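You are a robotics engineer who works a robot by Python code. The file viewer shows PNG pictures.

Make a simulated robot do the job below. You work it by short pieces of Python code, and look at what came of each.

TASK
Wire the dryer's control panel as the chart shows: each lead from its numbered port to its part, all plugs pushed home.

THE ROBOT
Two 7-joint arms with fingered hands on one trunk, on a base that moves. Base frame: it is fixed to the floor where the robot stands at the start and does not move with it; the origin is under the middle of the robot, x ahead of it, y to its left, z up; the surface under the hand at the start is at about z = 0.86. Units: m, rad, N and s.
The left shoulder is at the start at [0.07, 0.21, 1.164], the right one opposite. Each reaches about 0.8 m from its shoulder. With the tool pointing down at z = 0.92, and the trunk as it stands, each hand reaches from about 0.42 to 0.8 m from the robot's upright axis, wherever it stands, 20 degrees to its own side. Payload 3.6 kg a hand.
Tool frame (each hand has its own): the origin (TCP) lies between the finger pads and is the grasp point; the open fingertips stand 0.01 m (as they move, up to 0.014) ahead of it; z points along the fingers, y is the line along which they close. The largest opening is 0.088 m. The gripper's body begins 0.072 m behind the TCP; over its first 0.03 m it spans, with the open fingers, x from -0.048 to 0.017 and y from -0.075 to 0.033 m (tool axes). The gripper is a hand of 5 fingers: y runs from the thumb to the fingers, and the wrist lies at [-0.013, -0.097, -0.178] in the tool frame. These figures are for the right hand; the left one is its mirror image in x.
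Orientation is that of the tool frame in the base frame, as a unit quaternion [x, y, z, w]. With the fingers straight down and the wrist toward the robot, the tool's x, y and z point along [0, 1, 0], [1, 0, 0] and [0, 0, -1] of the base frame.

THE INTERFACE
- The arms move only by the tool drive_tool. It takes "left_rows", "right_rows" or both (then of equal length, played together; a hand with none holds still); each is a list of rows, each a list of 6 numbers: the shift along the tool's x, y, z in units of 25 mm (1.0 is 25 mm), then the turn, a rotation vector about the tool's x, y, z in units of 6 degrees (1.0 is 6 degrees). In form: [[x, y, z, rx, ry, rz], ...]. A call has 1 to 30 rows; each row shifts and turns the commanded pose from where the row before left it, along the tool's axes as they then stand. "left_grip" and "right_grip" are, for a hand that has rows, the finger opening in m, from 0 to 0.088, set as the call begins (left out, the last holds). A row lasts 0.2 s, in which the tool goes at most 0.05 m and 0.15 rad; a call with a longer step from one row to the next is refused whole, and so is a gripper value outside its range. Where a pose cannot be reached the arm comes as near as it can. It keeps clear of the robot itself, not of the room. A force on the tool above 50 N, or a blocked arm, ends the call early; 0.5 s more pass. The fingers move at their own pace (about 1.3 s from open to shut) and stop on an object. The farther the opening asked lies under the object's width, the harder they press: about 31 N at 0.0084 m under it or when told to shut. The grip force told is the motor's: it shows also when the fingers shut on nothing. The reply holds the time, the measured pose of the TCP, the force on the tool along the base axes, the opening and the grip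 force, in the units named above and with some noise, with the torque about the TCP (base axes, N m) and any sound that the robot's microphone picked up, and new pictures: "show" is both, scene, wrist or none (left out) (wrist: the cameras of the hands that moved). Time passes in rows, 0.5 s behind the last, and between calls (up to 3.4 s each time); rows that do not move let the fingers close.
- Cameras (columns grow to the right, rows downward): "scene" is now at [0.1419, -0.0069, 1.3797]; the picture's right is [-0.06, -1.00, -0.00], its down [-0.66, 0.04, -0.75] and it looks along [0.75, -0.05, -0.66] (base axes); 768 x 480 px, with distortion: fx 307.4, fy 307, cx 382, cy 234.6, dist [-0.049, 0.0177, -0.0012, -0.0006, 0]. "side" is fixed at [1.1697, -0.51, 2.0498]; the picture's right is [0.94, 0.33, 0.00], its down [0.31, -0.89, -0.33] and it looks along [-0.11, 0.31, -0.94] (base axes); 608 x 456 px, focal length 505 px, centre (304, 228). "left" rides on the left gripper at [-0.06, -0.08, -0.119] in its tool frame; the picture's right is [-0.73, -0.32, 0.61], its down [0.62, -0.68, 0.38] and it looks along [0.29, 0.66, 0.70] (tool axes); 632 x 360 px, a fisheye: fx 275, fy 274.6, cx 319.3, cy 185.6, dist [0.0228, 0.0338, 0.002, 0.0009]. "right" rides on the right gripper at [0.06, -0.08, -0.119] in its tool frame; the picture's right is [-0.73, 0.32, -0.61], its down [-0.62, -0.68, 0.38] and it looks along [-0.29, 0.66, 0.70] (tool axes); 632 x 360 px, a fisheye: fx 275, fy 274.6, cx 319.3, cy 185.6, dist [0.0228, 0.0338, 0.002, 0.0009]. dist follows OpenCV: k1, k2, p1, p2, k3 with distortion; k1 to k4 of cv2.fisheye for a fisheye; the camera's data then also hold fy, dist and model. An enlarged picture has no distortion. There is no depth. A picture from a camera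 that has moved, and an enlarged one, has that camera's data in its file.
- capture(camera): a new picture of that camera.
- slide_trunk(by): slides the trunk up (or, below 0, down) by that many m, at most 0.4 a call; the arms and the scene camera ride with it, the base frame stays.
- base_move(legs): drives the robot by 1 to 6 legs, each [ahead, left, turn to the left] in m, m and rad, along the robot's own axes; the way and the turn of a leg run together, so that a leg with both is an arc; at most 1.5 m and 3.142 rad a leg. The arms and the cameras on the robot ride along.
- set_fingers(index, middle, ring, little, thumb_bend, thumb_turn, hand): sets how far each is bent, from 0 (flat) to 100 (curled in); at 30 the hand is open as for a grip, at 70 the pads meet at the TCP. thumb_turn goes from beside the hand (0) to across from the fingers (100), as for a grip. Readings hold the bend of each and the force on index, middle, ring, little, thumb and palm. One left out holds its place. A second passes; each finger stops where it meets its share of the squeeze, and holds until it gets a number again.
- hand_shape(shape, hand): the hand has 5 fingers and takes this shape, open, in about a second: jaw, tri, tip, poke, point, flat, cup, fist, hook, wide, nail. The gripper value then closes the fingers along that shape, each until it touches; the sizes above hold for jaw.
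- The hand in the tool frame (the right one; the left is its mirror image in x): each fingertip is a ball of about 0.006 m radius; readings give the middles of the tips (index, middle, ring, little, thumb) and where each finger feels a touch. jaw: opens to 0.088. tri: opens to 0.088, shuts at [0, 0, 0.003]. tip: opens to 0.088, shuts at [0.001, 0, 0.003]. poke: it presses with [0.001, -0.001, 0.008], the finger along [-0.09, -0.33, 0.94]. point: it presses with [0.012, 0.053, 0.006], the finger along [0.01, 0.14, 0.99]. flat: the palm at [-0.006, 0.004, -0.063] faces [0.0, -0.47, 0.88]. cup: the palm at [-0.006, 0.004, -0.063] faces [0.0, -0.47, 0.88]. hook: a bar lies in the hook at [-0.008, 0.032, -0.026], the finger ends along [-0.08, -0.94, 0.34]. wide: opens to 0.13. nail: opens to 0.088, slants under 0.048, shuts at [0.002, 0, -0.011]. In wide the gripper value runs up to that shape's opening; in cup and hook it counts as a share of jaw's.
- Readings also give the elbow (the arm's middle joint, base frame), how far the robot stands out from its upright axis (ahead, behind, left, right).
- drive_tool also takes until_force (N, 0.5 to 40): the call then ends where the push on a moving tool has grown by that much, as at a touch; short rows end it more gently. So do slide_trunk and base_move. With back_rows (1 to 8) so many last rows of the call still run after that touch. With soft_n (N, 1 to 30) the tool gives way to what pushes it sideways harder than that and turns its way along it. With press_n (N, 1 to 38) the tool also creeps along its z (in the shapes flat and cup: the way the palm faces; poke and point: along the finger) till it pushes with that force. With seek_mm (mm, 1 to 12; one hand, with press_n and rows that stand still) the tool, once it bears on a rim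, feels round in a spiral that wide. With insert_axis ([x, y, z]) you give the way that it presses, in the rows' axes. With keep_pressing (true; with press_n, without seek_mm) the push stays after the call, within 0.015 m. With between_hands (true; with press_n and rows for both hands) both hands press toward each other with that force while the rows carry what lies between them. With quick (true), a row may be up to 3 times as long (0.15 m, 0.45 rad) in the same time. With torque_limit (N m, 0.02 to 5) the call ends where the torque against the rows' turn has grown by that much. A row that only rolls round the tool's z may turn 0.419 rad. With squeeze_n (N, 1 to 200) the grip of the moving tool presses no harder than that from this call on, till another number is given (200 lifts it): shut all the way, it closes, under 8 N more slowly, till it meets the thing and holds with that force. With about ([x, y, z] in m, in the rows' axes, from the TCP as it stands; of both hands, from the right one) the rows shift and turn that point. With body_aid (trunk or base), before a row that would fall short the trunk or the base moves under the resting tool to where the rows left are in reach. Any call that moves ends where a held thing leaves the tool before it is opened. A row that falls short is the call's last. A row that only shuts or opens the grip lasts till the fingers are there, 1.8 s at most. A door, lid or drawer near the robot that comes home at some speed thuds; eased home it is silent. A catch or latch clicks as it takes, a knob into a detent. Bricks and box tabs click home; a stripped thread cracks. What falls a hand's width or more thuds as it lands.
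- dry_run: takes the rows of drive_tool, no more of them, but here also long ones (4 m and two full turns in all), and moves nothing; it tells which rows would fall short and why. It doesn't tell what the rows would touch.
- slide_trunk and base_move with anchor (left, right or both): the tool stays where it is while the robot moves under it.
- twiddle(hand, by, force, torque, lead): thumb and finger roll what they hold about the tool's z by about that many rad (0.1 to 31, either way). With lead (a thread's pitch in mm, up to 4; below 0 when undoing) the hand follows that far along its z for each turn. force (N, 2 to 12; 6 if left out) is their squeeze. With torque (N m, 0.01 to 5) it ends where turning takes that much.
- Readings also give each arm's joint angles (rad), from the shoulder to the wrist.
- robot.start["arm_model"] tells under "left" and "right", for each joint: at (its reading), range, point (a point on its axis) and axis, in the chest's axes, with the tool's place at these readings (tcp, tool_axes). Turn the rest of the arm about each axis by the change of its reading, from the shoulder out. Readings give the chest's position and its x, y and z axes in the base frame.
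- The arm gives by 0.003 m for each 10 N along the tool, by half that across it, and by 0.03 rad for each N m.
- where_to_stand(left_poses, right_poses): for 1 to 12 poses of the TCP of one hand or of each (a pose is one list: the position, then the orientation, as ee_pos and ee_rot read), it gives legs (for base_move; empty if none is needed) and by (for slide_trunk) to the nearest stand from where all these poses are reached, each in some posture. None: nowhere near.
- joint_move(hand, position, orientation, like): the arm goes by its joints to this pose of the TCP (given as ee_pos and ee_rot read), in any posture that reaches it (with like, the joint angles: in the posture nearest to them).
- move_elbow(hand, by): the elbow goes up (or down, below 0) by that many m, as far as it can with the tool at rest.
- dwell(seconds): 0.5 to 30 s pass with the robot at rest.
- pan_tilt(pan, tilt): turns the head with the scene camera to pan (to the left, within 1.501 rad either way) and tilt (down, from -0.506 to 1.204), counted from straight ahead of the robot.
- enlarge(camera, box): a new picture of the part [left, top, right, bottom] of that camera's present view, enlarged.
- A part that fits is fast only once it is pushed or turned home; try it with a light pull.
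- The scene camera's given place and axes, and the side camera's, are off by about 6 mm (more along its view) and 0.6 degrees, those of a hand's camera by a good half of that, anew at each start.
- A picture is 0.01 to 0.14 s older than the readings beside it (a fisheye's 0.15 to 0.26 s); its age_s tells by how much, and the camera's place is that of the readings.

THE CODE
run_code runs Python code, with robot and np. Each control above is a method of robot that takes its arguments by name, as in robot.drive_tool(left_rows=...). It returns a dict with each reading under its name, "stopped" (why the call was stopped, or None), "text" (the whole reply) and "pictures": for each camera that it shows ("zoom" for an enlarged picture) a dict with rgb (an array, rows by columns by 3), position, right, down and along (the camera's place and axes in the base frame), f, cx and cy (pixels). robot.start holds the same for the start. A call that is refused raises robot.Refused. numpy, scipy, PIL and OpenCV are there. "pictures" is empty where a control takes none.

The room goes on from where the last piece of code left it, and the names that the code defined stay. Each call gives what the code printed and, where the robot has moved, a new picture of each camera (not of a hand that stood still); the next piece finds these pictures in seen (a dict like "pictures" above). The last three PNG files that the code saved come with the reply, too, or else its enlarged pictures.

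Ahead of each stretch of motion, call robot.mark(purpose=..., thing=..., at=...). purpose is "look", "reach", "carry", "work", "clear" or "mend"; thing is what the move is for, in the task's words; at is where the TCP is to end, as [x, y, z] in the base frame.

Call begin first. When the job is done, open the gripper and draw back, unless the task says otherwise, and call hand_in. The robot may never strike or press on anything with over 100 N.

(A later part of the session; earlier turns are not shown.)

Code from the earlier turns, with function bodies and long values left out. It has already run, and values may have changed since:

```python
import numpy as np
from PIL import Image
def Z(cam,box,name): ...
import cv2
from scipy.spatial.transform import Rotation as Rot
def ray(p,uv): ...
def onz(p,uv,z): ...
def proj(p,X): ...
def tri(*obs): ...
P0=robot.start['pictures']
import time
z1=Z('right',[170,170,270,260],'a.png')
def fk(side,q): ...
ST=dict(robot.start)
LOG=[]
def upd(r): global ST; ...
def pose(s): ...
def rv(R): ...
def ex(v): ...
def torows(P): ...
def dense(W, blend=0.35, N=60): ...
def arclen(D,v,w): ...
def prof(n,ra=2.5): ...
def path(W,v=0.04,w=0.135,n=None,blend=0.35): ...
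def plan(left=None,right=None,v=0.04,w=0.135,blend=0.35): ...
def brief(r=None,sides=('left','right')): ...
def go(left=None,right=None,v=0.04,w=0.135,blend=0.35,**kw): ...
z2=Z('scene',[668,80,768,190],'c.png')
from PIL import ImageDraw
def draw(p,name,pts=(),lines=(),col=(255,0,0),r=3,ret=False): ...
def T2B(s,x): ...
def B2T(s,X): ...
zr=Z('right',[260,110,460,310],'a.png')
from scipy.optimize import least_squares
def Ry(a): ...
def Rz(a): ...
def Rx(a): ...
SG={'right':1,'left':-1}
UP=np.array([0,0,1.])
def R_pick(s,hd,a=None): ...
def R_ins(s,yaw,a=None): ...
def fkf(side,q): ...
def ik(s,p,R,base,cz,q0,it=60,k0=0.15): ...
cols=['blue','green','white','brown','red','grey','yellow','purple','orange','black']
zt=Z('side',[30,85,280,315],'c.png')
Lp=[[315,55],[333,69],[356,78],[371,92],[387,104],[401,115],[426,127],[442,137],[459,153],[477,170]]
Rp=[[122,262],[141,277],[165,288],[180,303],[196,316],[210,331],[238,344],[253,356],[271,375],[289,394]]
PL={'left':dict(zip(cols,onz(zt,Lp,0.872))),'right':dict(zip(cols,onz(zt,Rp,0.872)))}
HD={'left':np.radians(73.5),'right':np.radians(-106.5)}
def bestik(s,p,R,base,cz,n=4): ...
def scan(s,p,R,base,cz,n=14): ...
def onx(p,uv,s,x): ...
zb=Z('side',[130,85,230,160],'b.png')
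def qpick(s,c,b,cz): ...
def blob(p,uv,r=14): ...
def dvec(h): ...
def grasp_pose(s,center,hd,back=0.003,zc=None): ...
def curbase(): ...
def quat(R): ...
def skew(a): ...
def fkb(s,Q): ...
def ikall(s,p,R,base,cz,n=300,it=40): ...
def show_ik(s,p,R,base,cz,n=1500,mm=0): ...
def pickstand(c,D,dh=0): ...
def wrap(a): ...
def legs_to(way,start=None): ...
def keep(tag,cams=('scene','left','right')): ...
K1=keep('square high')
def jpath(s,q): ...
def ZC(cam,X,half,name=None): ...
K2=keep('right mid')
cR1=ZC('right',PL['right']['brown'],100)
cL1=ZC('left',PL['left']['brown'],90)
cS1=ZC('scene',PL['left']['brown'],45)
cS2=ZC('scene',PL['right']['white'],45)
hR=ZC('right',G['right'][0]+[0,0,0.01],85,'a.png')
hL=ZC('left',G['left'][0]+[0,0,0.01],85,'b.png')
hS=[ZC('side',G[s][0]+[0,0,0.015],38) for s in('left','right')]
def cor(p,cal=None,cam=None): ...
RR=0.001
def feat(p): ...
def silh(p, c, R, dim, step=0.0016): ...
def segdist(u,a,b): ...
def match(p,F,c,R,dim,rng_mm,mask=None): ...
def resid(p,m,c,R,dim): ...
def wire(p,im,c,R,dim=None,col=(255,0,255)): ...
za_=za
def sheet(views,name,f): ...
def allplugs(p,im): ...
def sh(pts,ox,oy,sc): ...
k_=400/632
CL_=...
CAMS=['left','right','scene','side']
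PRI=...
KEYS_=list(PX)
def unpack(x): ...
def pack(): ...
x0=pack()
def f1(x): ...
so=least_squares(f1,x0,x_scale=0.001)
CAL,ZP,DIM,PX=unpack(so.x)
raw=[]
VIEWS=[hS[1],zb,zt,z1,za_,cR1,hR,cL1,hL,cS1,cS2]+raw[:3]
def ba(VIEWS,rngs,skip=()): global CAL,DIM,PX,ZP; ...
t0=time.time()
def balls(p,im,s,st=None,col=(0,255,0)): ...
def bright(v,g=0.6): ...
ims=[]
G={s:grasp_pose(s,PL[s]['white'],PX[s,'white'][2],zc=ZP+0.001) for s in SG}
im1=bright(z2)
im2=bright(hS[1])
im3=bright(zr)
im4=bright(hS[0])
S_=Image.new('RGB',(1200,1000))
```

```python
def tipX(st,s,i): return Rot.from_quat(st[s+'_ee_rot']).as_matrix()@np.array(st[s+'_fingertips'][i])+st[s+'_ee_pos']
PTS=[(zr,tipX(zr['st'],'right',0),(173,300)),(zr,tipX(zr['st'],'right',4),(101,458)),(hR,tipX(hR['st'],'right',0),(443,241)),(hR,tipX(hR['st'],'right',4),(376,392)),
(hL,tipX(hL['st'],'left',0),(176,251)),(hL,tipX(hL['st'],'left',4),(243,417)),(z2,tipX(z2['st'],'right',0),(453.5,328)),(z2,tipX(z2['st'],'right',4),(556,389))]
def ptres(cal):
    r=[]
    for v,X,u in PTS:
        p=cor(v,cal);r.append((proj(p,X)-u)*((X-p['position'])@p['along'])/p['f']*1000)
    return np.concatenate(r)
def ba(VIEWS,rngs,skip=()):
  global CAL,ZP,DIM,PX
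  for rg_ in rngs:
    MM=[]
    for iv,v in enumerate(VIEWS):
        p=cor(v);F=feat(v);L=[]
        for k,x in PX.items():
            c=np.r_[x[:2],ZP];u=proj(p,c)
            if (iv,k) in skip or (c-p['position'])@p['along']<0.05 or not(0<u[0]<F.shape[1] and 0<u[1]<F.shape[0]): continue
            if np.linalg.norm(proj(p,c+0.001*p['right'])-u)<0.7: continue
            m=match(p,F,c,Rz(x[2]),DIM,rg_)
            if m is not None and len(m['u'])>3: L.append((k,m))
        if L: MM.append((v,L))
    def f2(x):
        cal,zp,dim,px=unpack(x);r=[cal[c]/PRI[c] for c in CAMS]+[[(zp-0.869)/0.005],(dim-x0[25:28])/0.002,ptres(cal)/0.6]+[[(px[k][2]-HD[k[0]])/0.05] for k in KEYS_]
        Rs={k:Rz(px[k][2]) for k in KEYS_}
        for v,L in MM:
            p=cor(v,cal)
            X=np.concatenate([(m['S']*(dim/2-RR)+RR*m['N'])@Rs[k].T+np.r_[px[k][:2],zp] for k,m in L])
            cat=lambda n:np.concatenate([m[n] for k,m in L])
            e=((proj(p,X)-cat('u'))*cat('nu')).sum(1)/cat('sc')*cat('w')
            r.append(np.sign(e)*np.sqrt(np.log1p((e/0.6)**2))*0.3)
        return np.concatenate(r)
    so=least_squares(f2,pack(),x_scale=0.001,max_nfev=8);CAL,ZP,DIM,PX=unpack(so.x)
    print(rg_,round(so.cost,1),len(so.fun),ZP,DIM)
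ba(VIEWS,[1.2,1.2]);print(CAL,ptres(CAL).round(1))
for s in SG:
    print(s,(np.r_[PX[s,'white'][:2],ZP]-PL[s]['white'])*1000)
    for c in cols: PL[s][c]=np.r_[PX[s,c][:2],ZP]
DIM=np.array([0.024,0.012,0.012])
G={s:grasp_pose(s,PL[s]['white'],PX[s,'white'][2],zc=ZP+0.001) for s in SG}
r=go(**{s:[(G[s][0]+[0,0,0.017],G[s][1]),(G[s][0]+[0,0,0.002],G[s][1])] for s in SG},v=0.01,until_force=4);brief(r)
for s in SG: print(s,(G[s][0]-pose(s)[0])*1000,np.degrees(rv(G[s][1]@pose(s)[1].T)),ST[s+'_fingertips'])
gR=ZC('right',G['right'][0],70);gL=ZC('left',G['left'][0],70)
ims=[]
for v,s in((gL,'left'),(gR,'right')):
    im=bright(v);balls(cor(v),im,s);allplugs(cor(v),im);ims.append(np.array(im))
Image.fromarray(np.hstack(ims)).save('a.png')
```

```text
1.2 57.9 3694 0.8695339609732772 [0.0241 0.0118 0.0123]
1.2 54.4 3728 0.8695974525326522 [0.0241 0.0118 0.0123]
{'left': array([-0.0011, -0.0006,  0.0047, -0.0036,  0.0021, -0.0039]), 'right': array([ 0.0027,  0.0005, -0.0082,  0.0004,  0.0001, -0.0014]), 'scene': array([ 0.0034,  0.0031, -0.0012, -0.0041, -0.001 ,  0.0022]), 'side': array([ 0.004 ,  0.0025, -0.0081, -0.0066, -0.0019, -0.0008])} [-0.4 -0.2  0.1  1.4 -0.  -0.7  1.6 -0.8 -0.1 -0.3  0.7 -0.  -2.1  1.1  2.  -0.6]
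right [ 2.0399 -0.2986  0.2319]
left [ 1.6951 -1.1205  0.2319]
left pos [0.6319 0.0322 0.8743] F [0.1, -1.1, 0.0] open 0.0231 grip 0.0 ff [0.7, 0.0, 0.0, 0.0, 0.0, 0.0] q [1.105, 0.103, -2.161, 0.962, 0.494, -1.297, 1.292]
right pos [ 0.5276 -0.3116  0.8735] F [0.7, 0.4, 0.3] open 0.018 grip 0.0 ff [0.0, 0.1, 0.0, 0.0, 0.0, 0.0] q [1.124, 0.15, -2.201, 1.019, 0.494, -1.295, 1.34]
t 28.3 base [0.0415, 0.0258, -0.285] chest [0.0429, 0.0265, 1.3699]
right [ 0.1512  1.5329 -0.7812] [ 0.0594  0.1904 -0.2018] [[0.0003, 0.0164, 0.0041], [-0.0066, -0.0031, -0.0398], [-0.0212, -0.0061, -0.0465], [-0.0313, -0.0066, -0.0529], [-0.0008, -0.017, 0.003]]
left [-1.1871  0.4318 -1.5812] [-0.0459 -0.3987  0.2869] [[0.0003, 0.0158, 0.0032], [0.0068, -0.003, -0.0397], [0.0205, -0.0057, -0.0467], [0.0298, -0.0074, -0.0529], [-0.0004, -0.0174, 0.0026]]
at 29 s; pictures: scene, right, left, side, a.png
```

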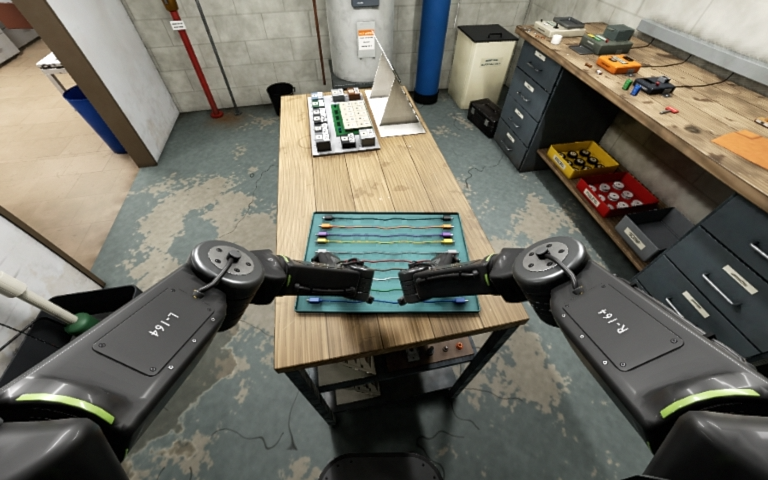

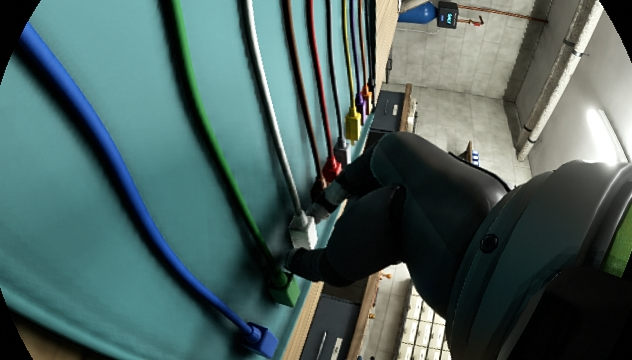

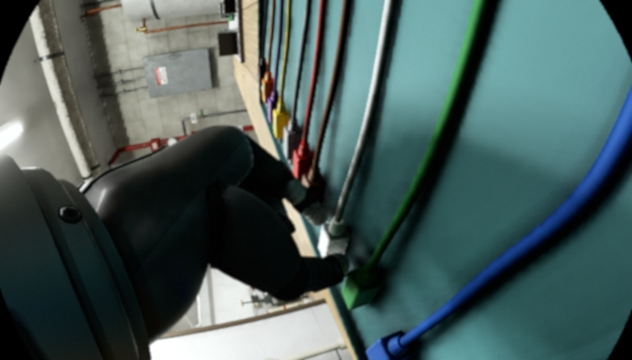

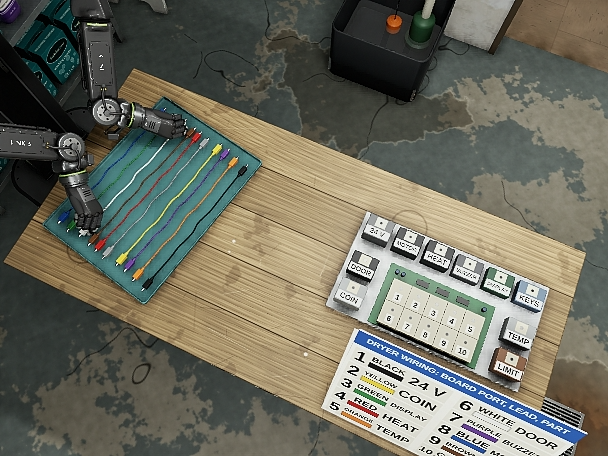

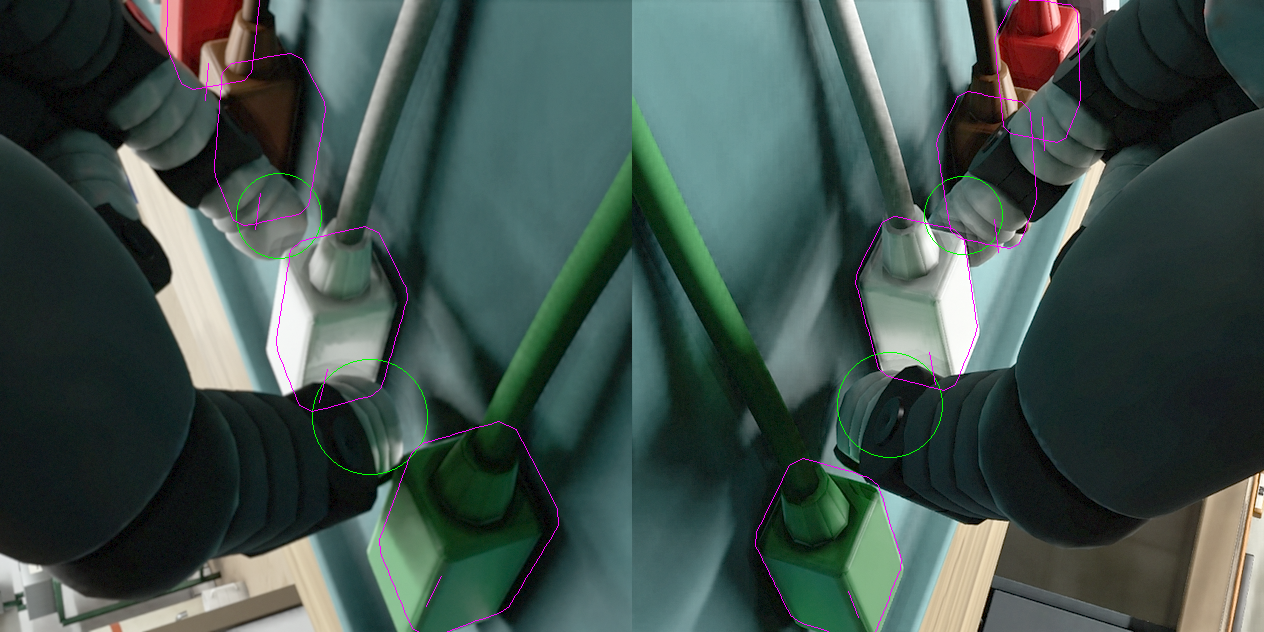

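```python
def shift(**kw):
    # kw: side=(world shift)
    return {s+'_rows':[[float(x) for x in np.r_[pose(s)[1].T@np.array(d,float)/0.025,0,0,0]]] for s,d in kw.items()}
Z6=[0.0]*6
rows=shift(left=[-0.0005,0,-0.001],right=[0,0,-0.001])
r=upd(robot.drive_tool(**{k:v+[Z6]*4 for k,v in rows.items()},left_grip=0.0,right_grip=0.0));brief(r)
print(ST['left_fingertips'],ST['right_fingertips'])
gR=ZC('right',G['right'][0],70);gL=ZC('left',G['left'][0],70)
ims=[]
for v,s in((gL,'left'),(gR,'right')):
    im=bright(v);balls(cor(v),im,s);allplugs(cor(v),im);ims.append(np.array(im))
Image.fromarray(np.hstack(ims)).save('a.png')
```

```text
left pos [0.631  0.0322 0.8745] F [-0.4, -0.1, -0.8] open 0.0061 grip 31.6 ff [27.6, 0.1, 0.1, 0.0, 27.2, 0.1] q [1.1, 0.101, -2.159, 0.956, 0.492, -1.295, 1.292]
right pos [ 0.5273 -0.3115  0.8729] F [-0.8, -0.2, 1.5] open 0.005 grip 13.7 ff [15.8, 0.0, 0.0, 0.0, 14.5, 0.0] q [1.122, 0.147, -2.201, 1.014, 0.494, -1.295, 1.339]
t 30.2 base [0.0416, 0.0258, -0.285] chest [0.0429, 0.0266, 1.3699]
[[-0.0012, 0.008, 0.0037], [0.0068, -0.0034, -0.0459], [0.021, -0.0065, -0.0504], [0.0301, -0.0054, -0.0565], [0.0053, -0.0087, 0.0006]] [[0.0012, 0.0091, 0.0034], [-0.0063, -0.0032, -0.0472], [-0.0211, -0.0066, -0.0516], [-0.03, -0.0064, -0.0576], [0.0002, -0.01, 0.0013]]
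at 33 s; pictures: scene, right, left, side, a.png
```

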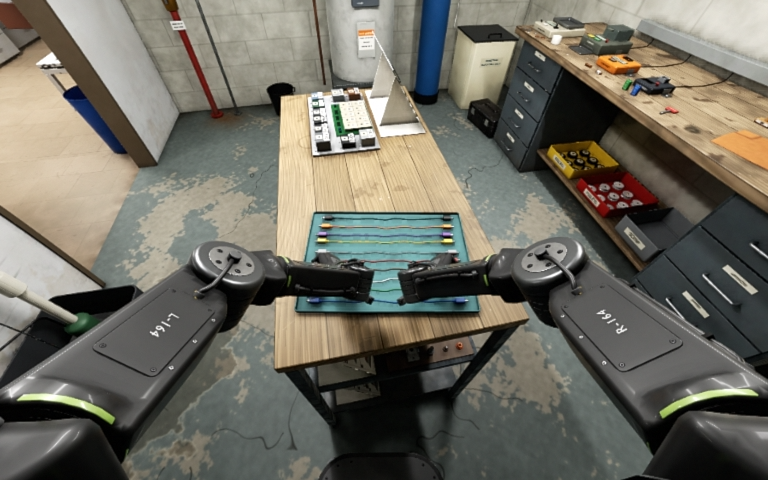

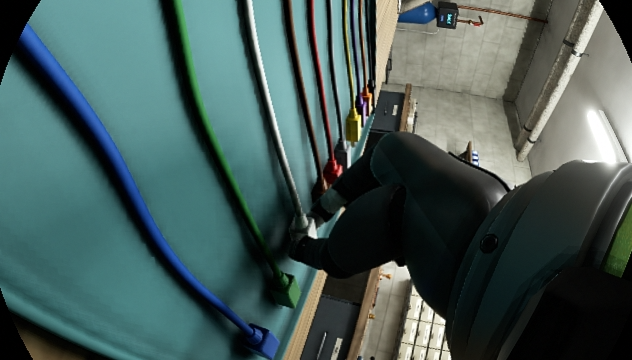

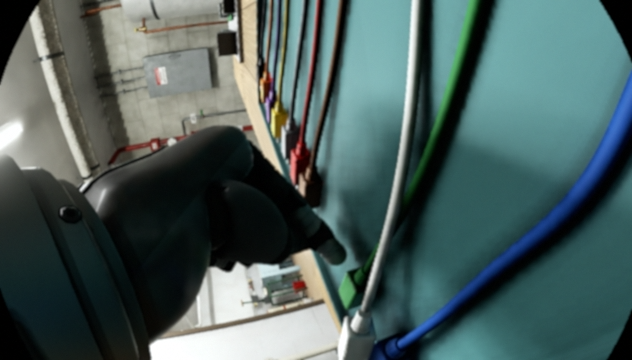

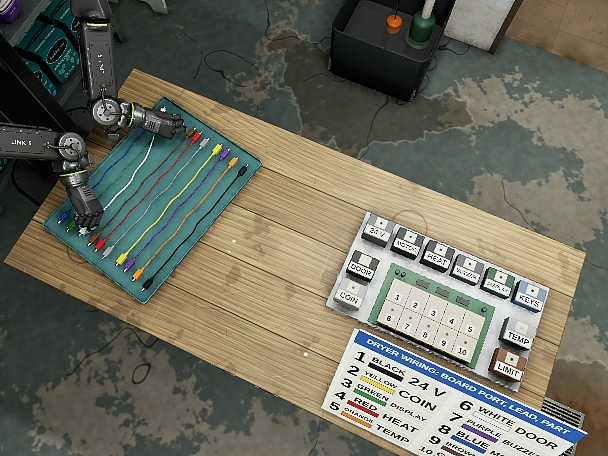

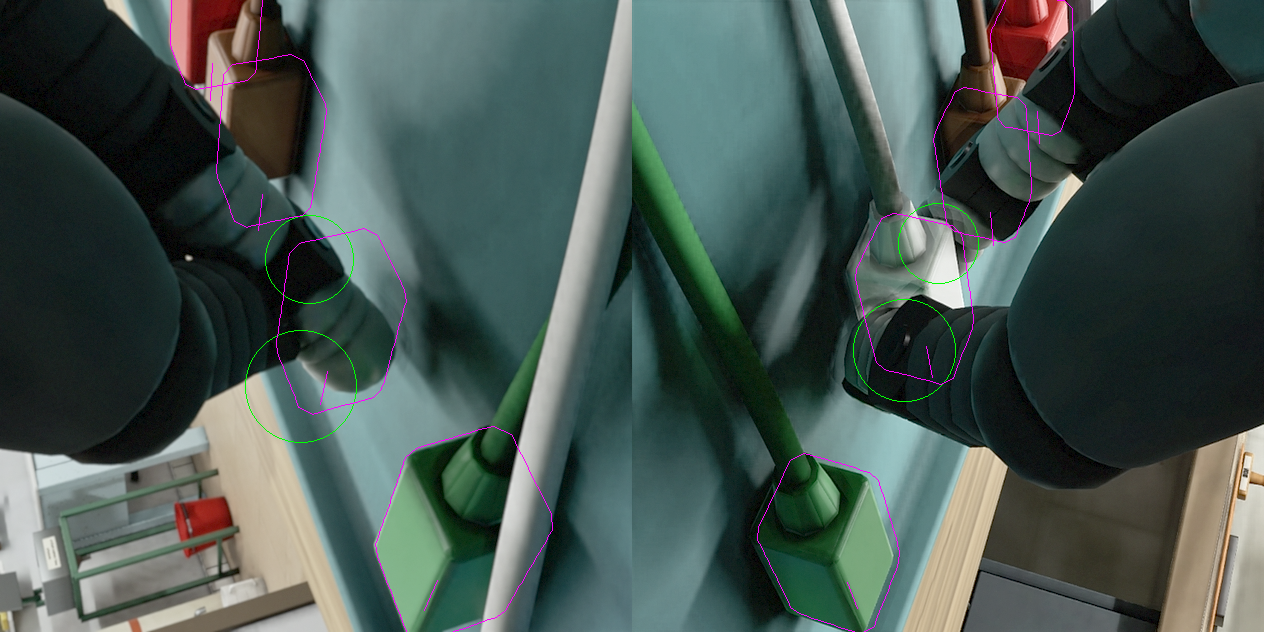

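```python
for l in LOG[-1:]: print(l['text'])
a=ZC('side',PL['left']['blue'],38);b_=ZC('side',PL['right']['white'],30)
Image.fromarray(np.hstack([a['rgb'],b_['rgb']])).save('a.png')
c=robot.enlarge(camera='left',box=[280,220,420,360])['pictures']['zoom'];c['cam']='left';c['st']=dict(ST);bright(c,0.8).save('b.png')
d=ZC('scene',PL['left']['blue'],45,'c.png')
```

```text
clock: 30.2
left_ee_pos: [0.631, 0.0322, 0.8745]
left_ee_rot: [0.743, 0.55, 0.305, -0.229]
left_wrist_force: [-0.4, -0.1, -0.8]
left_mean force: [0.13, -0.14, 0.1]
left_wrist_torque: [0.0, -0.01, -0.02]
left_opening: 0.0061
left_grip_force: 31.6
left_shape: tip
left_bend: [69.0, 98.0, 99.0, 100.0, 65.0, 100.0]
left_finger forces: [27.6, 0.1, 0.1, 0.0, 27.2, 0.1]
left_fingertips: [[-0.0012, 0.008, 0.0037], [0.0068, -0.0034, -0.0459], [0.021, -0.0065, -0.0504], [0.0301, -0.0054, -0.0565], [0.0053, -0.0087, 0.0006]]
left_touch: [[0.0005, 0.0044, 0.0036], -, -, -, [0.0054, -0.0061, 0.0013]]
left_joint angles: [1.1, 0.101, -2.159, 0.956, 0.492, -1.295, 1.292]
left_elbow: [0.4236, 0.1426, 1.2153]
right_ee_pos: [0.5273, -0.3115, 0.8729]
right_ee_rot: [0.739, 0.554, -0.305, 0.231]
right_wrist_force: [-0.8, -0.2, 1.5]
right_mean force: [0.07, -0.25, 1.32]
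right_wrist_torque: [-0.01, 0.0, 0.02]
right_opening: 0.005
right_grip_force: 13.7
right_shape: tip
right_bend: [66.0, 99.0, 100.0, 100.0, 67.0, 100.0]
right_finger forces: [15.8, 0.0, 0.0, 0.0, 14.5, 0.0]
right_fingertips: [[0.0012, 0.0091, 0.0034], [-0.0063, -0.0032, -0.0472], [-0.0211, -0.0066, -0.0516], [-0.03, -0.0064, -0.0576], [0.0002, -0.01, 0.0013]]
right_touch: [[0.0005, 0.0067, 0.0041], -, -, -, [0.0008, -0.0062, 0.0027]]
right_joint angles: [1.122, 0.147, -2.201, 1.014, 0.494, -1.295, 1.339]
right_elbow: [0.3005, -0.2886, 1.2203]
left joints allow a turn about the tool's z of: [1.571, -0.524]
right joints allow a turn about the tool's z of: [0.524, -1.571]
trunk travel left (down, up): [-0.904, 0.036]
robot x, y, heading: [0.0416, 0.0258, -0.285]
stands out: [0.604, 0.267, 0.296, 0.311]
chest position: [0.0429, 0.0266, 1.3699]
chest axes: [[0.9601, -0.2797, -0.0032], [0.2797, 0.9601, 0.0001], [0.003, -0.001, 1.0]]
head pan, tilt: [-0.002, 0.869]
at 39 s; pictures: a.png, b.png, c.png
```

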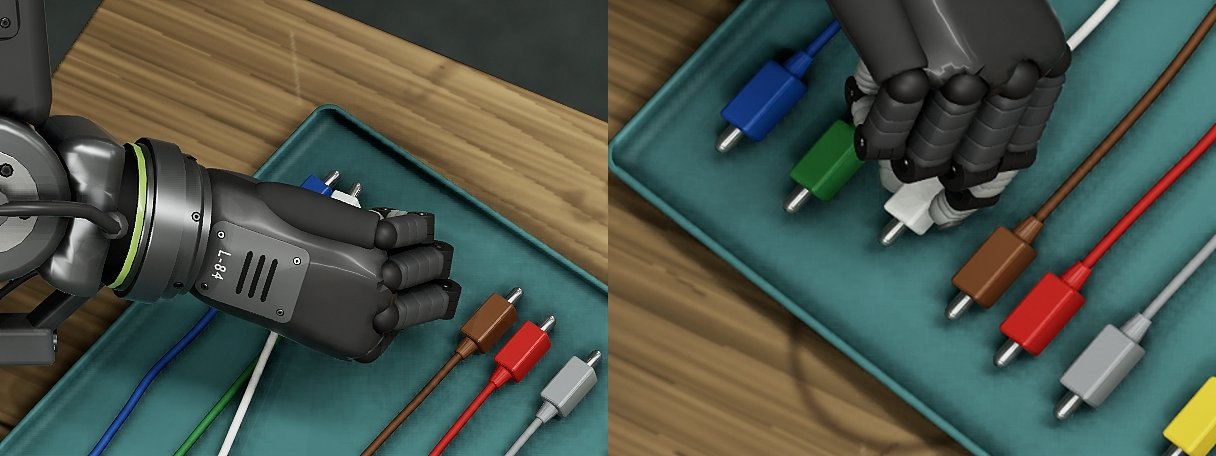

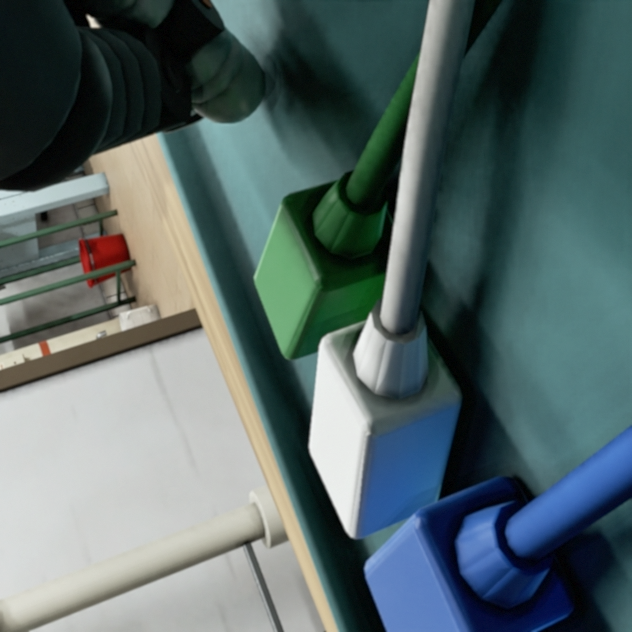

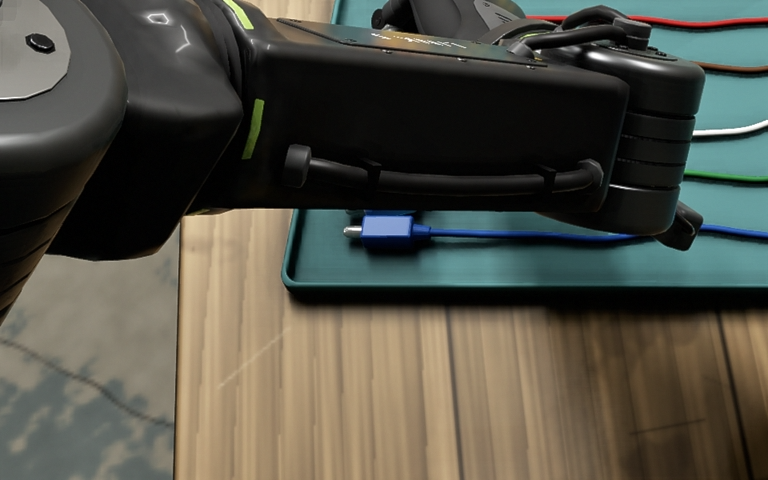

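```python
YP=np.radians(-16.5);eA=dvec(YP);eL=dvec(YP+np.pi/2)
pl,Rl=pose('left');pr,Rr=pose('right')
def mixR(R0,R1,t): return R0@ex(rv(R0.T@R1)*t)
RuL=R_ins('left',YP);RuR=R_ins('right',YP)
tl=pl+0.10*eL-0.04*eA+[0,0,0.11]
robot.mark(purpose='mend',thing='white lead',at=tl.tolist())
WL=[(pl+0.005*eL+[0,0,0.04],mixR(Rl,RuL,0.1)),(tl,RuL)]
print(robot.dry_run(**plan(left=WL))['text'])
r=go(left=WL,left_grip=0.034);brief(r,['left'])
WR=[(pr+0.008*eL+[0,0,0.035],mixR(Rr,RuR,0.08)),(pr+0.07*eL+[0,0,0.13],mixR(Rr,RuR,0.55)),(pr+0.2*eL-0.02*eA+[0,0,0.2],mixR(Rr,RuR,0.9)),(pr+0.26*eL-0.035*eA+[0,0,0.22],RuR)]
print(robot.dry_run(**plan(right=WR))['text'])
sL=ZC('side',PL['left']['green'],38);sR=ZC('side',PL['right']['white'],38);cL=ZC('scene',PL['left']['green'],45)
Image.fromarray(np.hstack([sL['rgb'],sR['rgb']])).save('a.png')
```

```text
every row is in reach
left fingertips at the last pose, as now bent (base frame): [[0.615, 0.138, 0.985], [0.627, 0.173, 1.007], [0.628, 0.186, 1.002], [0.631, 0.198, 0.999], [0.624, 0.142, 0.979]]
left pos [0.6202 0.1422 0.9846] F [0.5, 1.0, -0.3] open 0.0323 grip 0.1 ff [0.0, 0.0, 0.0, 0.0, 0.0, 0.1] q [1.407, 1.028, -2.279, 1.45, 0.747, 0.339, 1.651]
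t 43.7 base [0.0416, 0.0258, -0.285] chest [0.0415, 0.0295, 1.3692]
every row is in reach
right fingertips at the last pose, as now bent (base frame): [[0.576, -0.053, 1.092], [0.553, -0.091, 1.124], [0.547, -0.103, 1.118], [0.544, -0.112, 1.113], [0.558, -0.048, 1.091]]
at 44 s; pictures: scene, left, side, a.png
```

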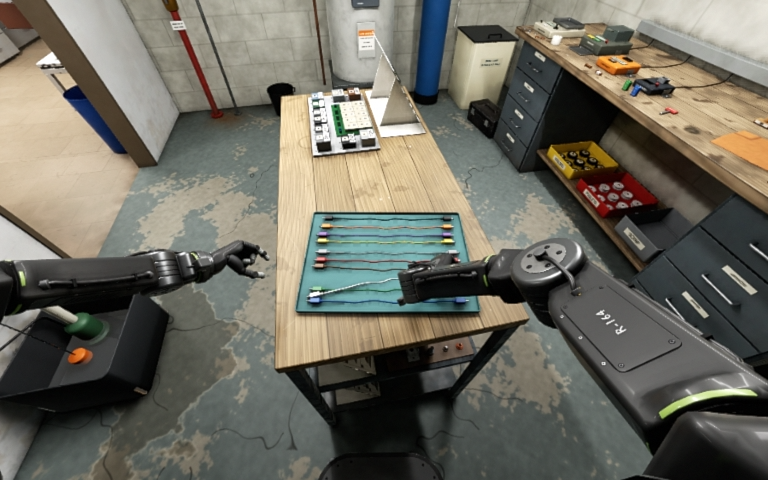

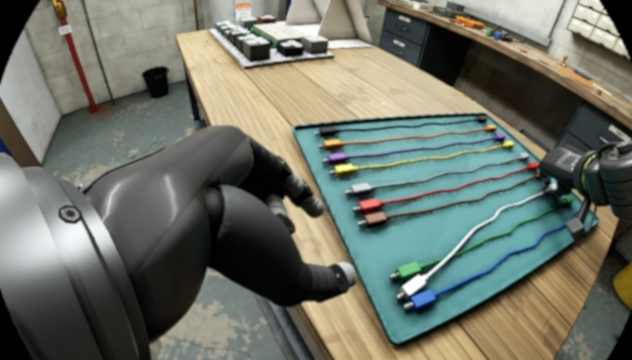

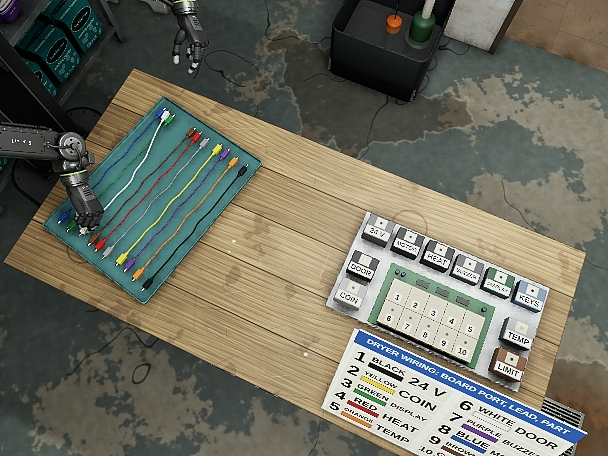

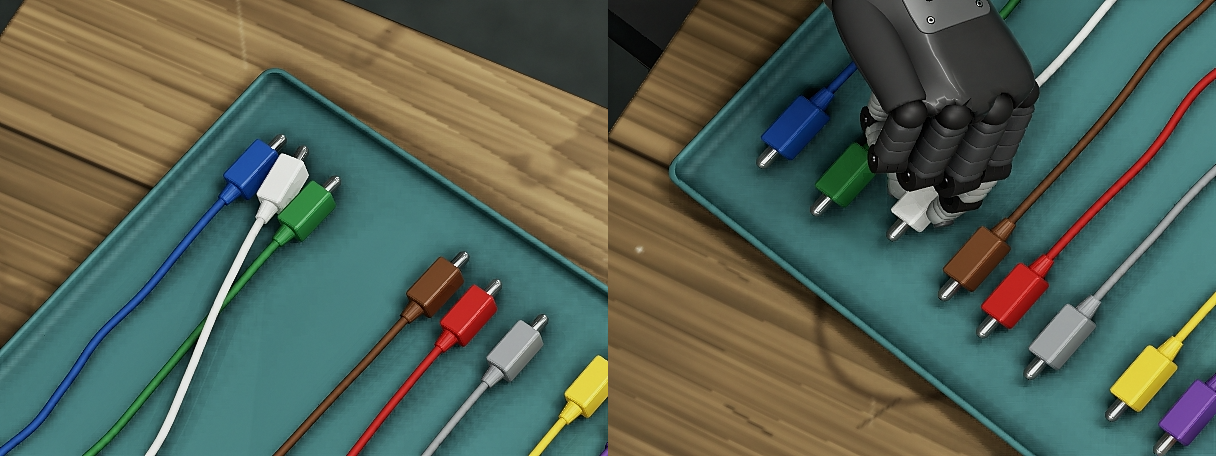

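```python
robot.mark(purpose='mend',thing='white lead',at=WR[-1][0].tolist())
r=go(right=WR,v=0.03,squeeze_n=10);brief(r,['right']);print(ST['right_fingertips'],ST.get('right_touch'))
gR=ZC('right',pose('right')[0],60);gS=ZC('side',pose('right')[0],38);gC=ZC('scene',pose('right')[0],45)
def row(ims,name,h=480):
    ims=[im if isinstance(im,Image.Image) else Image.fromarray(im['rgb']) for im in ims]
    Image.fromarray(np.hstack([np.array(im.resize((int(im.width*h/im.height),h))) for im in ims])).save(name)
row([bright(gR,0.75),gS,gC],'a.png')
```

```text
right pos [ 0.5673 -0.052   1.0922] F [-0.2, 0.3, 0.7] open 0.006 grip 4.8 ff [4.4, 0.0, 0.0, 0.0, 4.4, 0.0] q [1.162, 0.515, -1.573, 1.801, 0.44, -0.71, 1.967]
t 48.4 base [0.0416, 0.0258, -0.285] chest [0.0427, 0.0294, 1.3689]
[[0.0013, 0.0096, 0.0042], [-0.0071, -0.0022, -0.0477], [-0.0206, -0.004, -0.0539], [-0.031, -0.006, -0.0583], [0.0011, -0.0107, 0.0035]] [[0.0011, 0.0064, 0.0031], None, None, None, [0.0001, -0.0061, 0.003]]
at 48 s; pictures: scene, right, side, a.png
```

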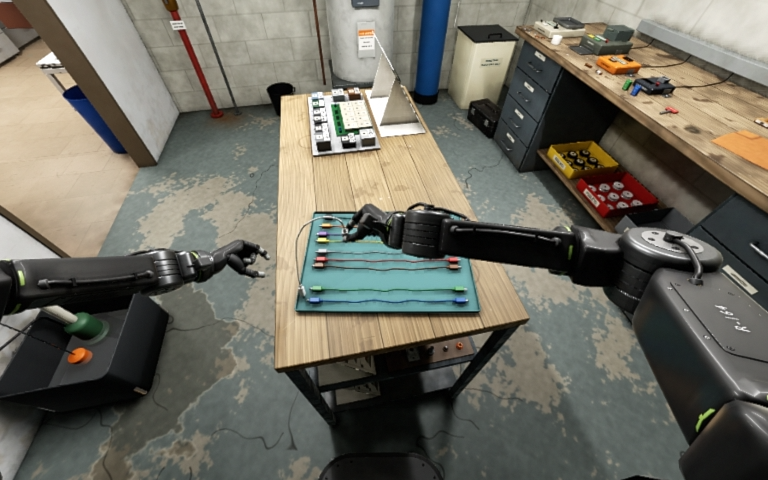

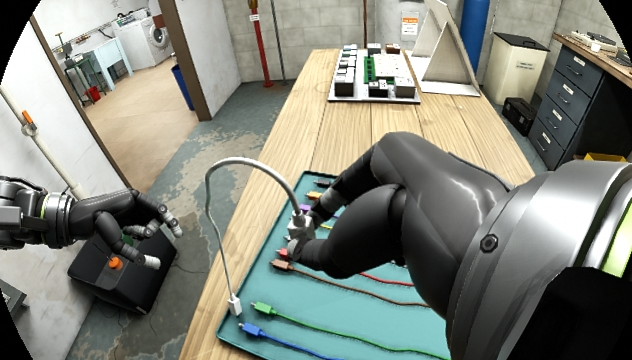

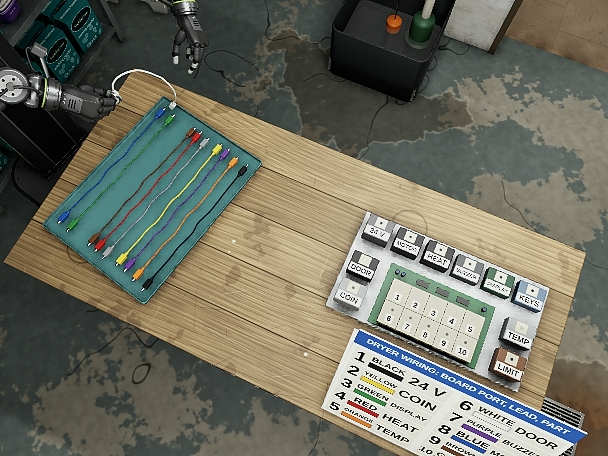

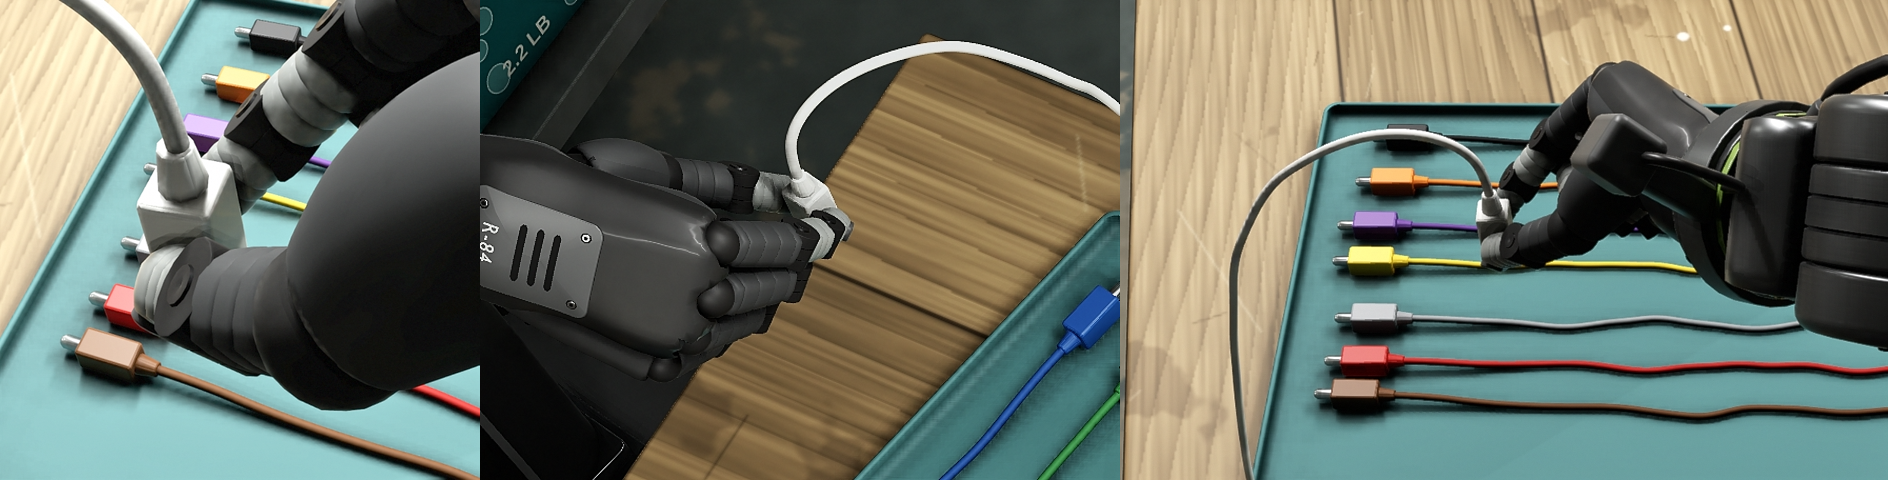

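```python
pr,Rr=pose('right');t=pr+[0,0,0.085]+0.01*eA
robot.mark(purpose='mend',thing='white lead',at=t.tolist())
r=go(right=[(t,RuR)],v=0.02);brief(r,['right'])
K=keep('hang')
X=tri((cor(K['scene'],cam='scene'),(300,290)),(cor(K['right'],cam='right'),(235,305)));print(X)
Xh=np.array([0.585,0.07,0.97])
hl=ZC('left',Xh,70);hs=ZC('side',Xh,45);hc=ZC('scene',Xh,45);hr=ZC('right',Xh,50)
row([hl,hs,hc,hr],'a.png',400)
Image.fromarray(K['left']['rgb']).save('b.png')
```

```text
right pos [ 0.5767 -0.0552  1.1787] F [0.0, -0.1, -0.6] open 0.0059 grip 4.5 ff [4.5, 0.1, 0.0, 0.0, 4.5, 0.0] q [1.356, 0.534, -1.541, 1.866, 0.681, -0.789, 1.911]
t 50.5 base [0.0416, 0.0258, -0.285] chest [0.0428, 0.0294, 1.3693]
(array([0.6175, 0.0946, 0.884 ]), array([0.0216, 0.0216]))
at 54 s; pictures: scene, right, side, a.png, b.png
```

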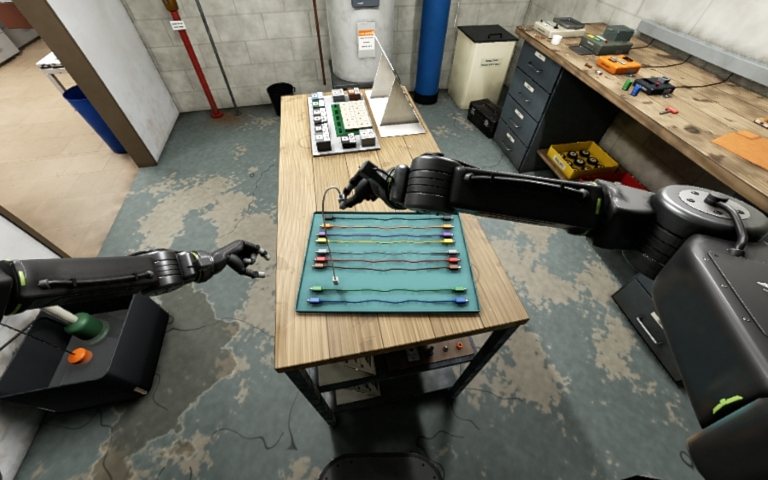

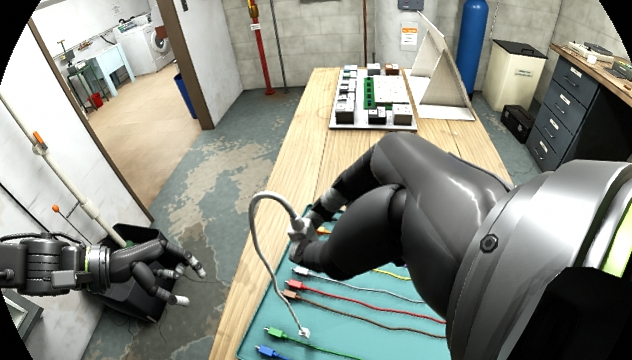

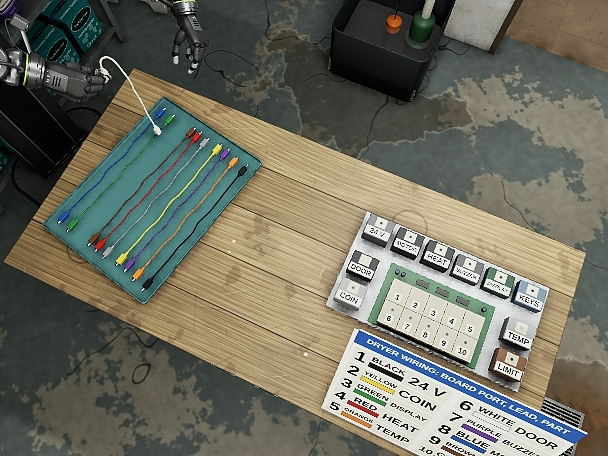

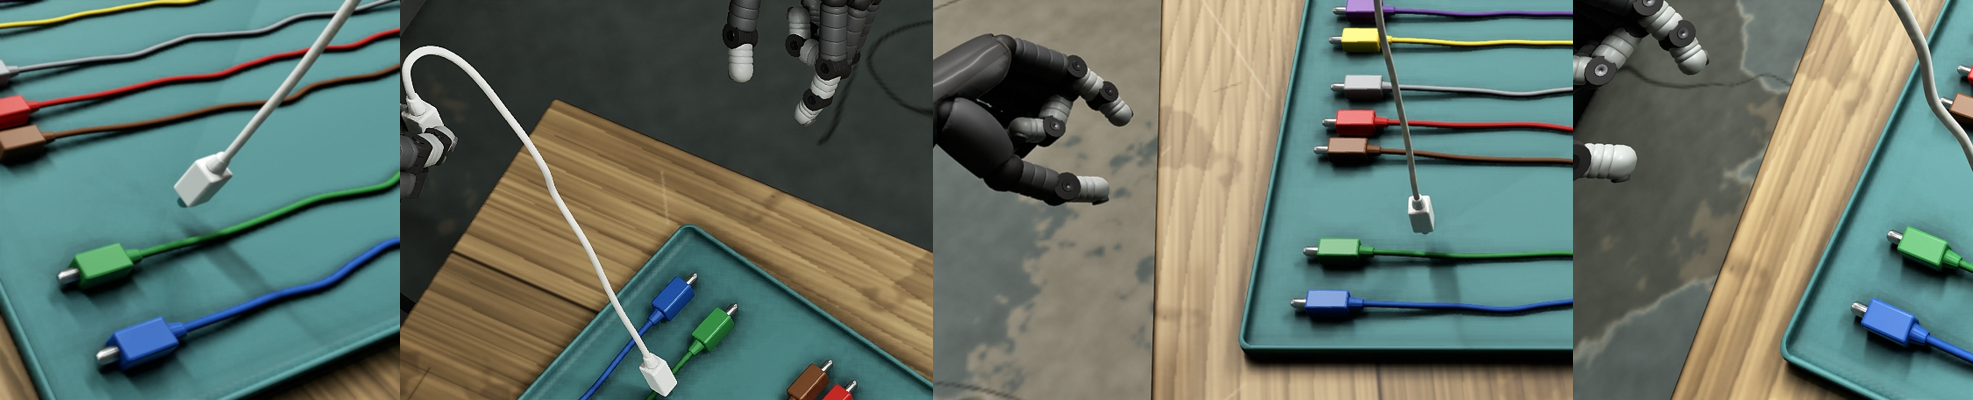

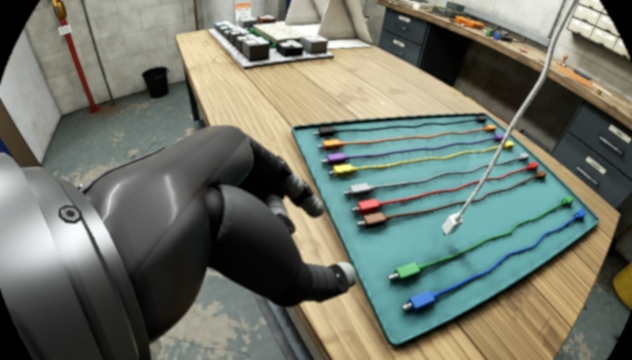

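```python
def fit6(views,c,R,rngs=(3,2,1.5,1.0),masks=None,pts=(),prior=None,verbose=False):
    # pts: (view, plug-frame point, pixel)
    c=np.array(c,float);c0=c.copy();R0=R.copy();PV=[cor(v) for v in views]
    for rg_ in rngs:
        MM=[(p,match(p,feat(v),c,R,DIM,rg_,None if masks is None else masks[i])) for i,(p,v) in enumerate(zip(PV,views))]
        MM=[(p,m) for p,m in MM if m is not None and len(m['u'])]
        def f(x):
            cc=c+x[:3];Rr_=cv2.Rodrigues(x[3:])[0]@R;r=[]
            for p,m in MM:
                e=resid(p,m,cc,Rr_,DIM);r.append(np.sign(e)*np.sqrt(np.log1p((e/0.6)**2))*0.5)
            for v,xp,u in pts:
                p=cor(v);X=cc+Rr_@np.array(xp);r.append((proj(p,X)-u)*((X-p['position'])@p['along'])/p['f']/0.0004)
            sp,sr=prior or (0.01,0.5)
            r.append((cc-c0)/sp);r.append(rv(Rr_@R0.T)/sr)
            return np.concatenate(r)
        so=least_squares(f,np.zeros(6),x_scale=[.001]*3+[.05]*3,max_nfev=12)
        c=c+so.x[:3];R=cv2.Rodrigues(so.x[3:])[0]@R
    n=sum(len(m['u']) for p,m in MM)
    return c,R,so.cost/max(n,1)
def Rdown(yaw):
    y=dvec(yaw);x=-UP;return np.c_[x,y,np.cross(x,y)]
def overlay(views,c,R,name,h=420,g=0.8):
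    row([wire(cor(v),bright(v,g),c,R) for v in views],name,h)
Xh,res=tri((cor(hl),np.array([203,181])*632/400),(cor(hc),np.array([1421-933,213])*480/400),(cor(hs),np.array([657-400,373])*456/400));print(Xh,res)
r=upd(robot.dwell(seconds=1.0))
V=[ZC('left',Xh,35),ZC('side',Xh,30),ZC('scene',Xh,32),ZC('right',Xh,30)]
out=[fit6(V,Xh,Rdown(YP+np.radians(y))) for y in(-30,0,30)]
for c,R,e in out: print(c,R[:,0],np.degrees(np.arctan2(R[1,1],R[0,1])),e)
c,R,e=min(out,key=lambda o:o[2]);overlay(V,c,R,'a.png')
```

```text
[ 0.5925 -0.0114  0.897 ] [0.0019 0.0014 0.001 ]
[ 0.5925 -0.0113  0.8932] [ 0.0037  0.1734 -0.9849] -56.06106151292627 0.041561150606496684
[ 0.5923 -0.0114  0.8937] [ 0.0588 -0.0304 -0.9978] -14.067235899248578 0.019325870242957732
[ 0.5924 -0.0115  0.8953] [ 0.1405  0.0164 -0.9899] 13.740251321177876 0.04381595051785844
at 55 s; pictures: scene, side
```

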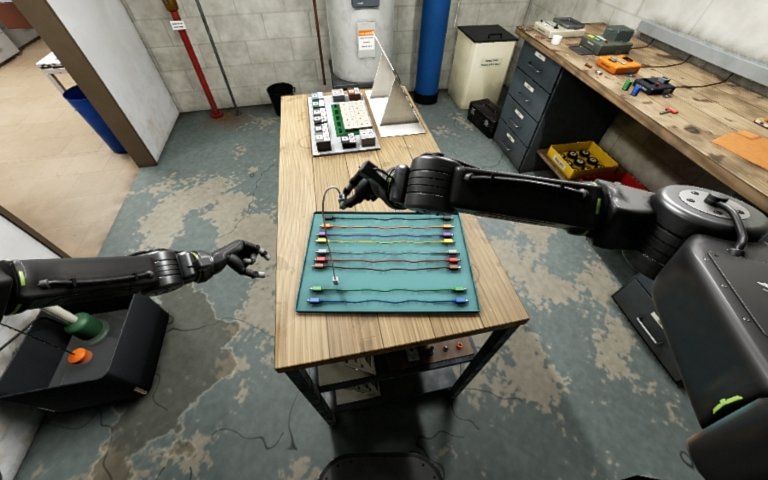

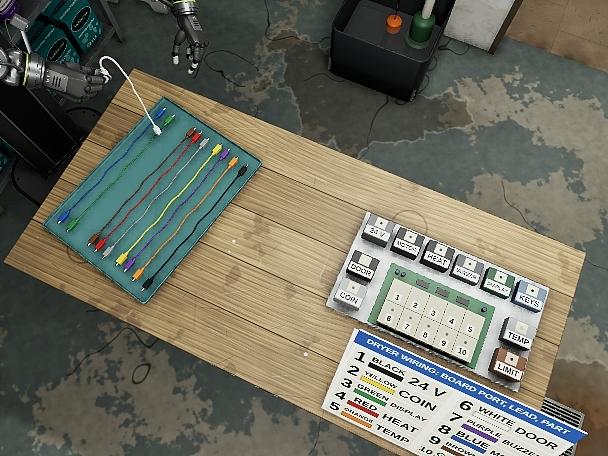

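```python
overlay(V,c,R,'o1.png')
def tool_for(s,c,R,a,back=0.003):
    # tool pose for plug frame (x = pin, y = pinch axis)
    x,y=R[:,0],R[:,1];Rt=np.c_[np.cross(y,x),y,x]@Ry(SG[s]*a)
    return c-back*x-Rt@np.array([0,0,0.003]),Rt
g=tool_for('left',c,R,np.radians(37));print(g[0])
WL=[(g[0]+0.035*eL+[0,0,0.02],g[1]),g]
print(robot.dry_run(**plan(left=WL))['text'])
robot.mark(purpose='mend',thing='white lead',at=g[0].tolist())
r=go(left=WL,v=0.025,left_grip=0.028);brief(r,['left'])
V=[ZC('left',c,45),ZC('side',c,30),ZC('scene',c,32),ZC('right',c,30)]
ims=[]
for v in V:
    im=wire(cor(v),bright(v,0.8),c,R);balls(cor(v),im,'left');ims.append(im)
row(ims,'o2.png',420)
print(B2T('left',c-0.003*R[:,0]),ST['left_fingertips'])
```

```text
[ 0.5924 -0.0095  0.8991]
every row is in reach
left fingertips at the last pose, as now bent (base frame): [[0.615, -0.019, 0.897], [0.596, 0.02, 0.925], [0.596, 0.035, 0.922], [0.598, 0.046, 0.92], [0.569, -0.006, 0.896]]
left pos [ 0.5921 -0.0109  0.9011] F [0.1, -0.9, 0.1] open 0.0262 grip 0.1 ff [0.1, 0.0, 0.0, 0.0, 0.0, 0.0] q [0.574, 0.679, -1.182, 1.388, 0.56, -0.237, 1.222]
t 57.8 base [0.0416, 0.0258, -0.285] chest [0.0429, 0.0284, 1.3691]
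[ 0.0024 -0.0001  0.0037] [[-0.0013, 0.0195, 0.0043], [0.0077, -0.0025, -0.039], [0.0206, -0.0063, -0.0464], [0.0303, -0.0073, -0.0527], [-0.0002, -0.0206, 0.0032]]
at 58 s; pictures: scene, left, side
```

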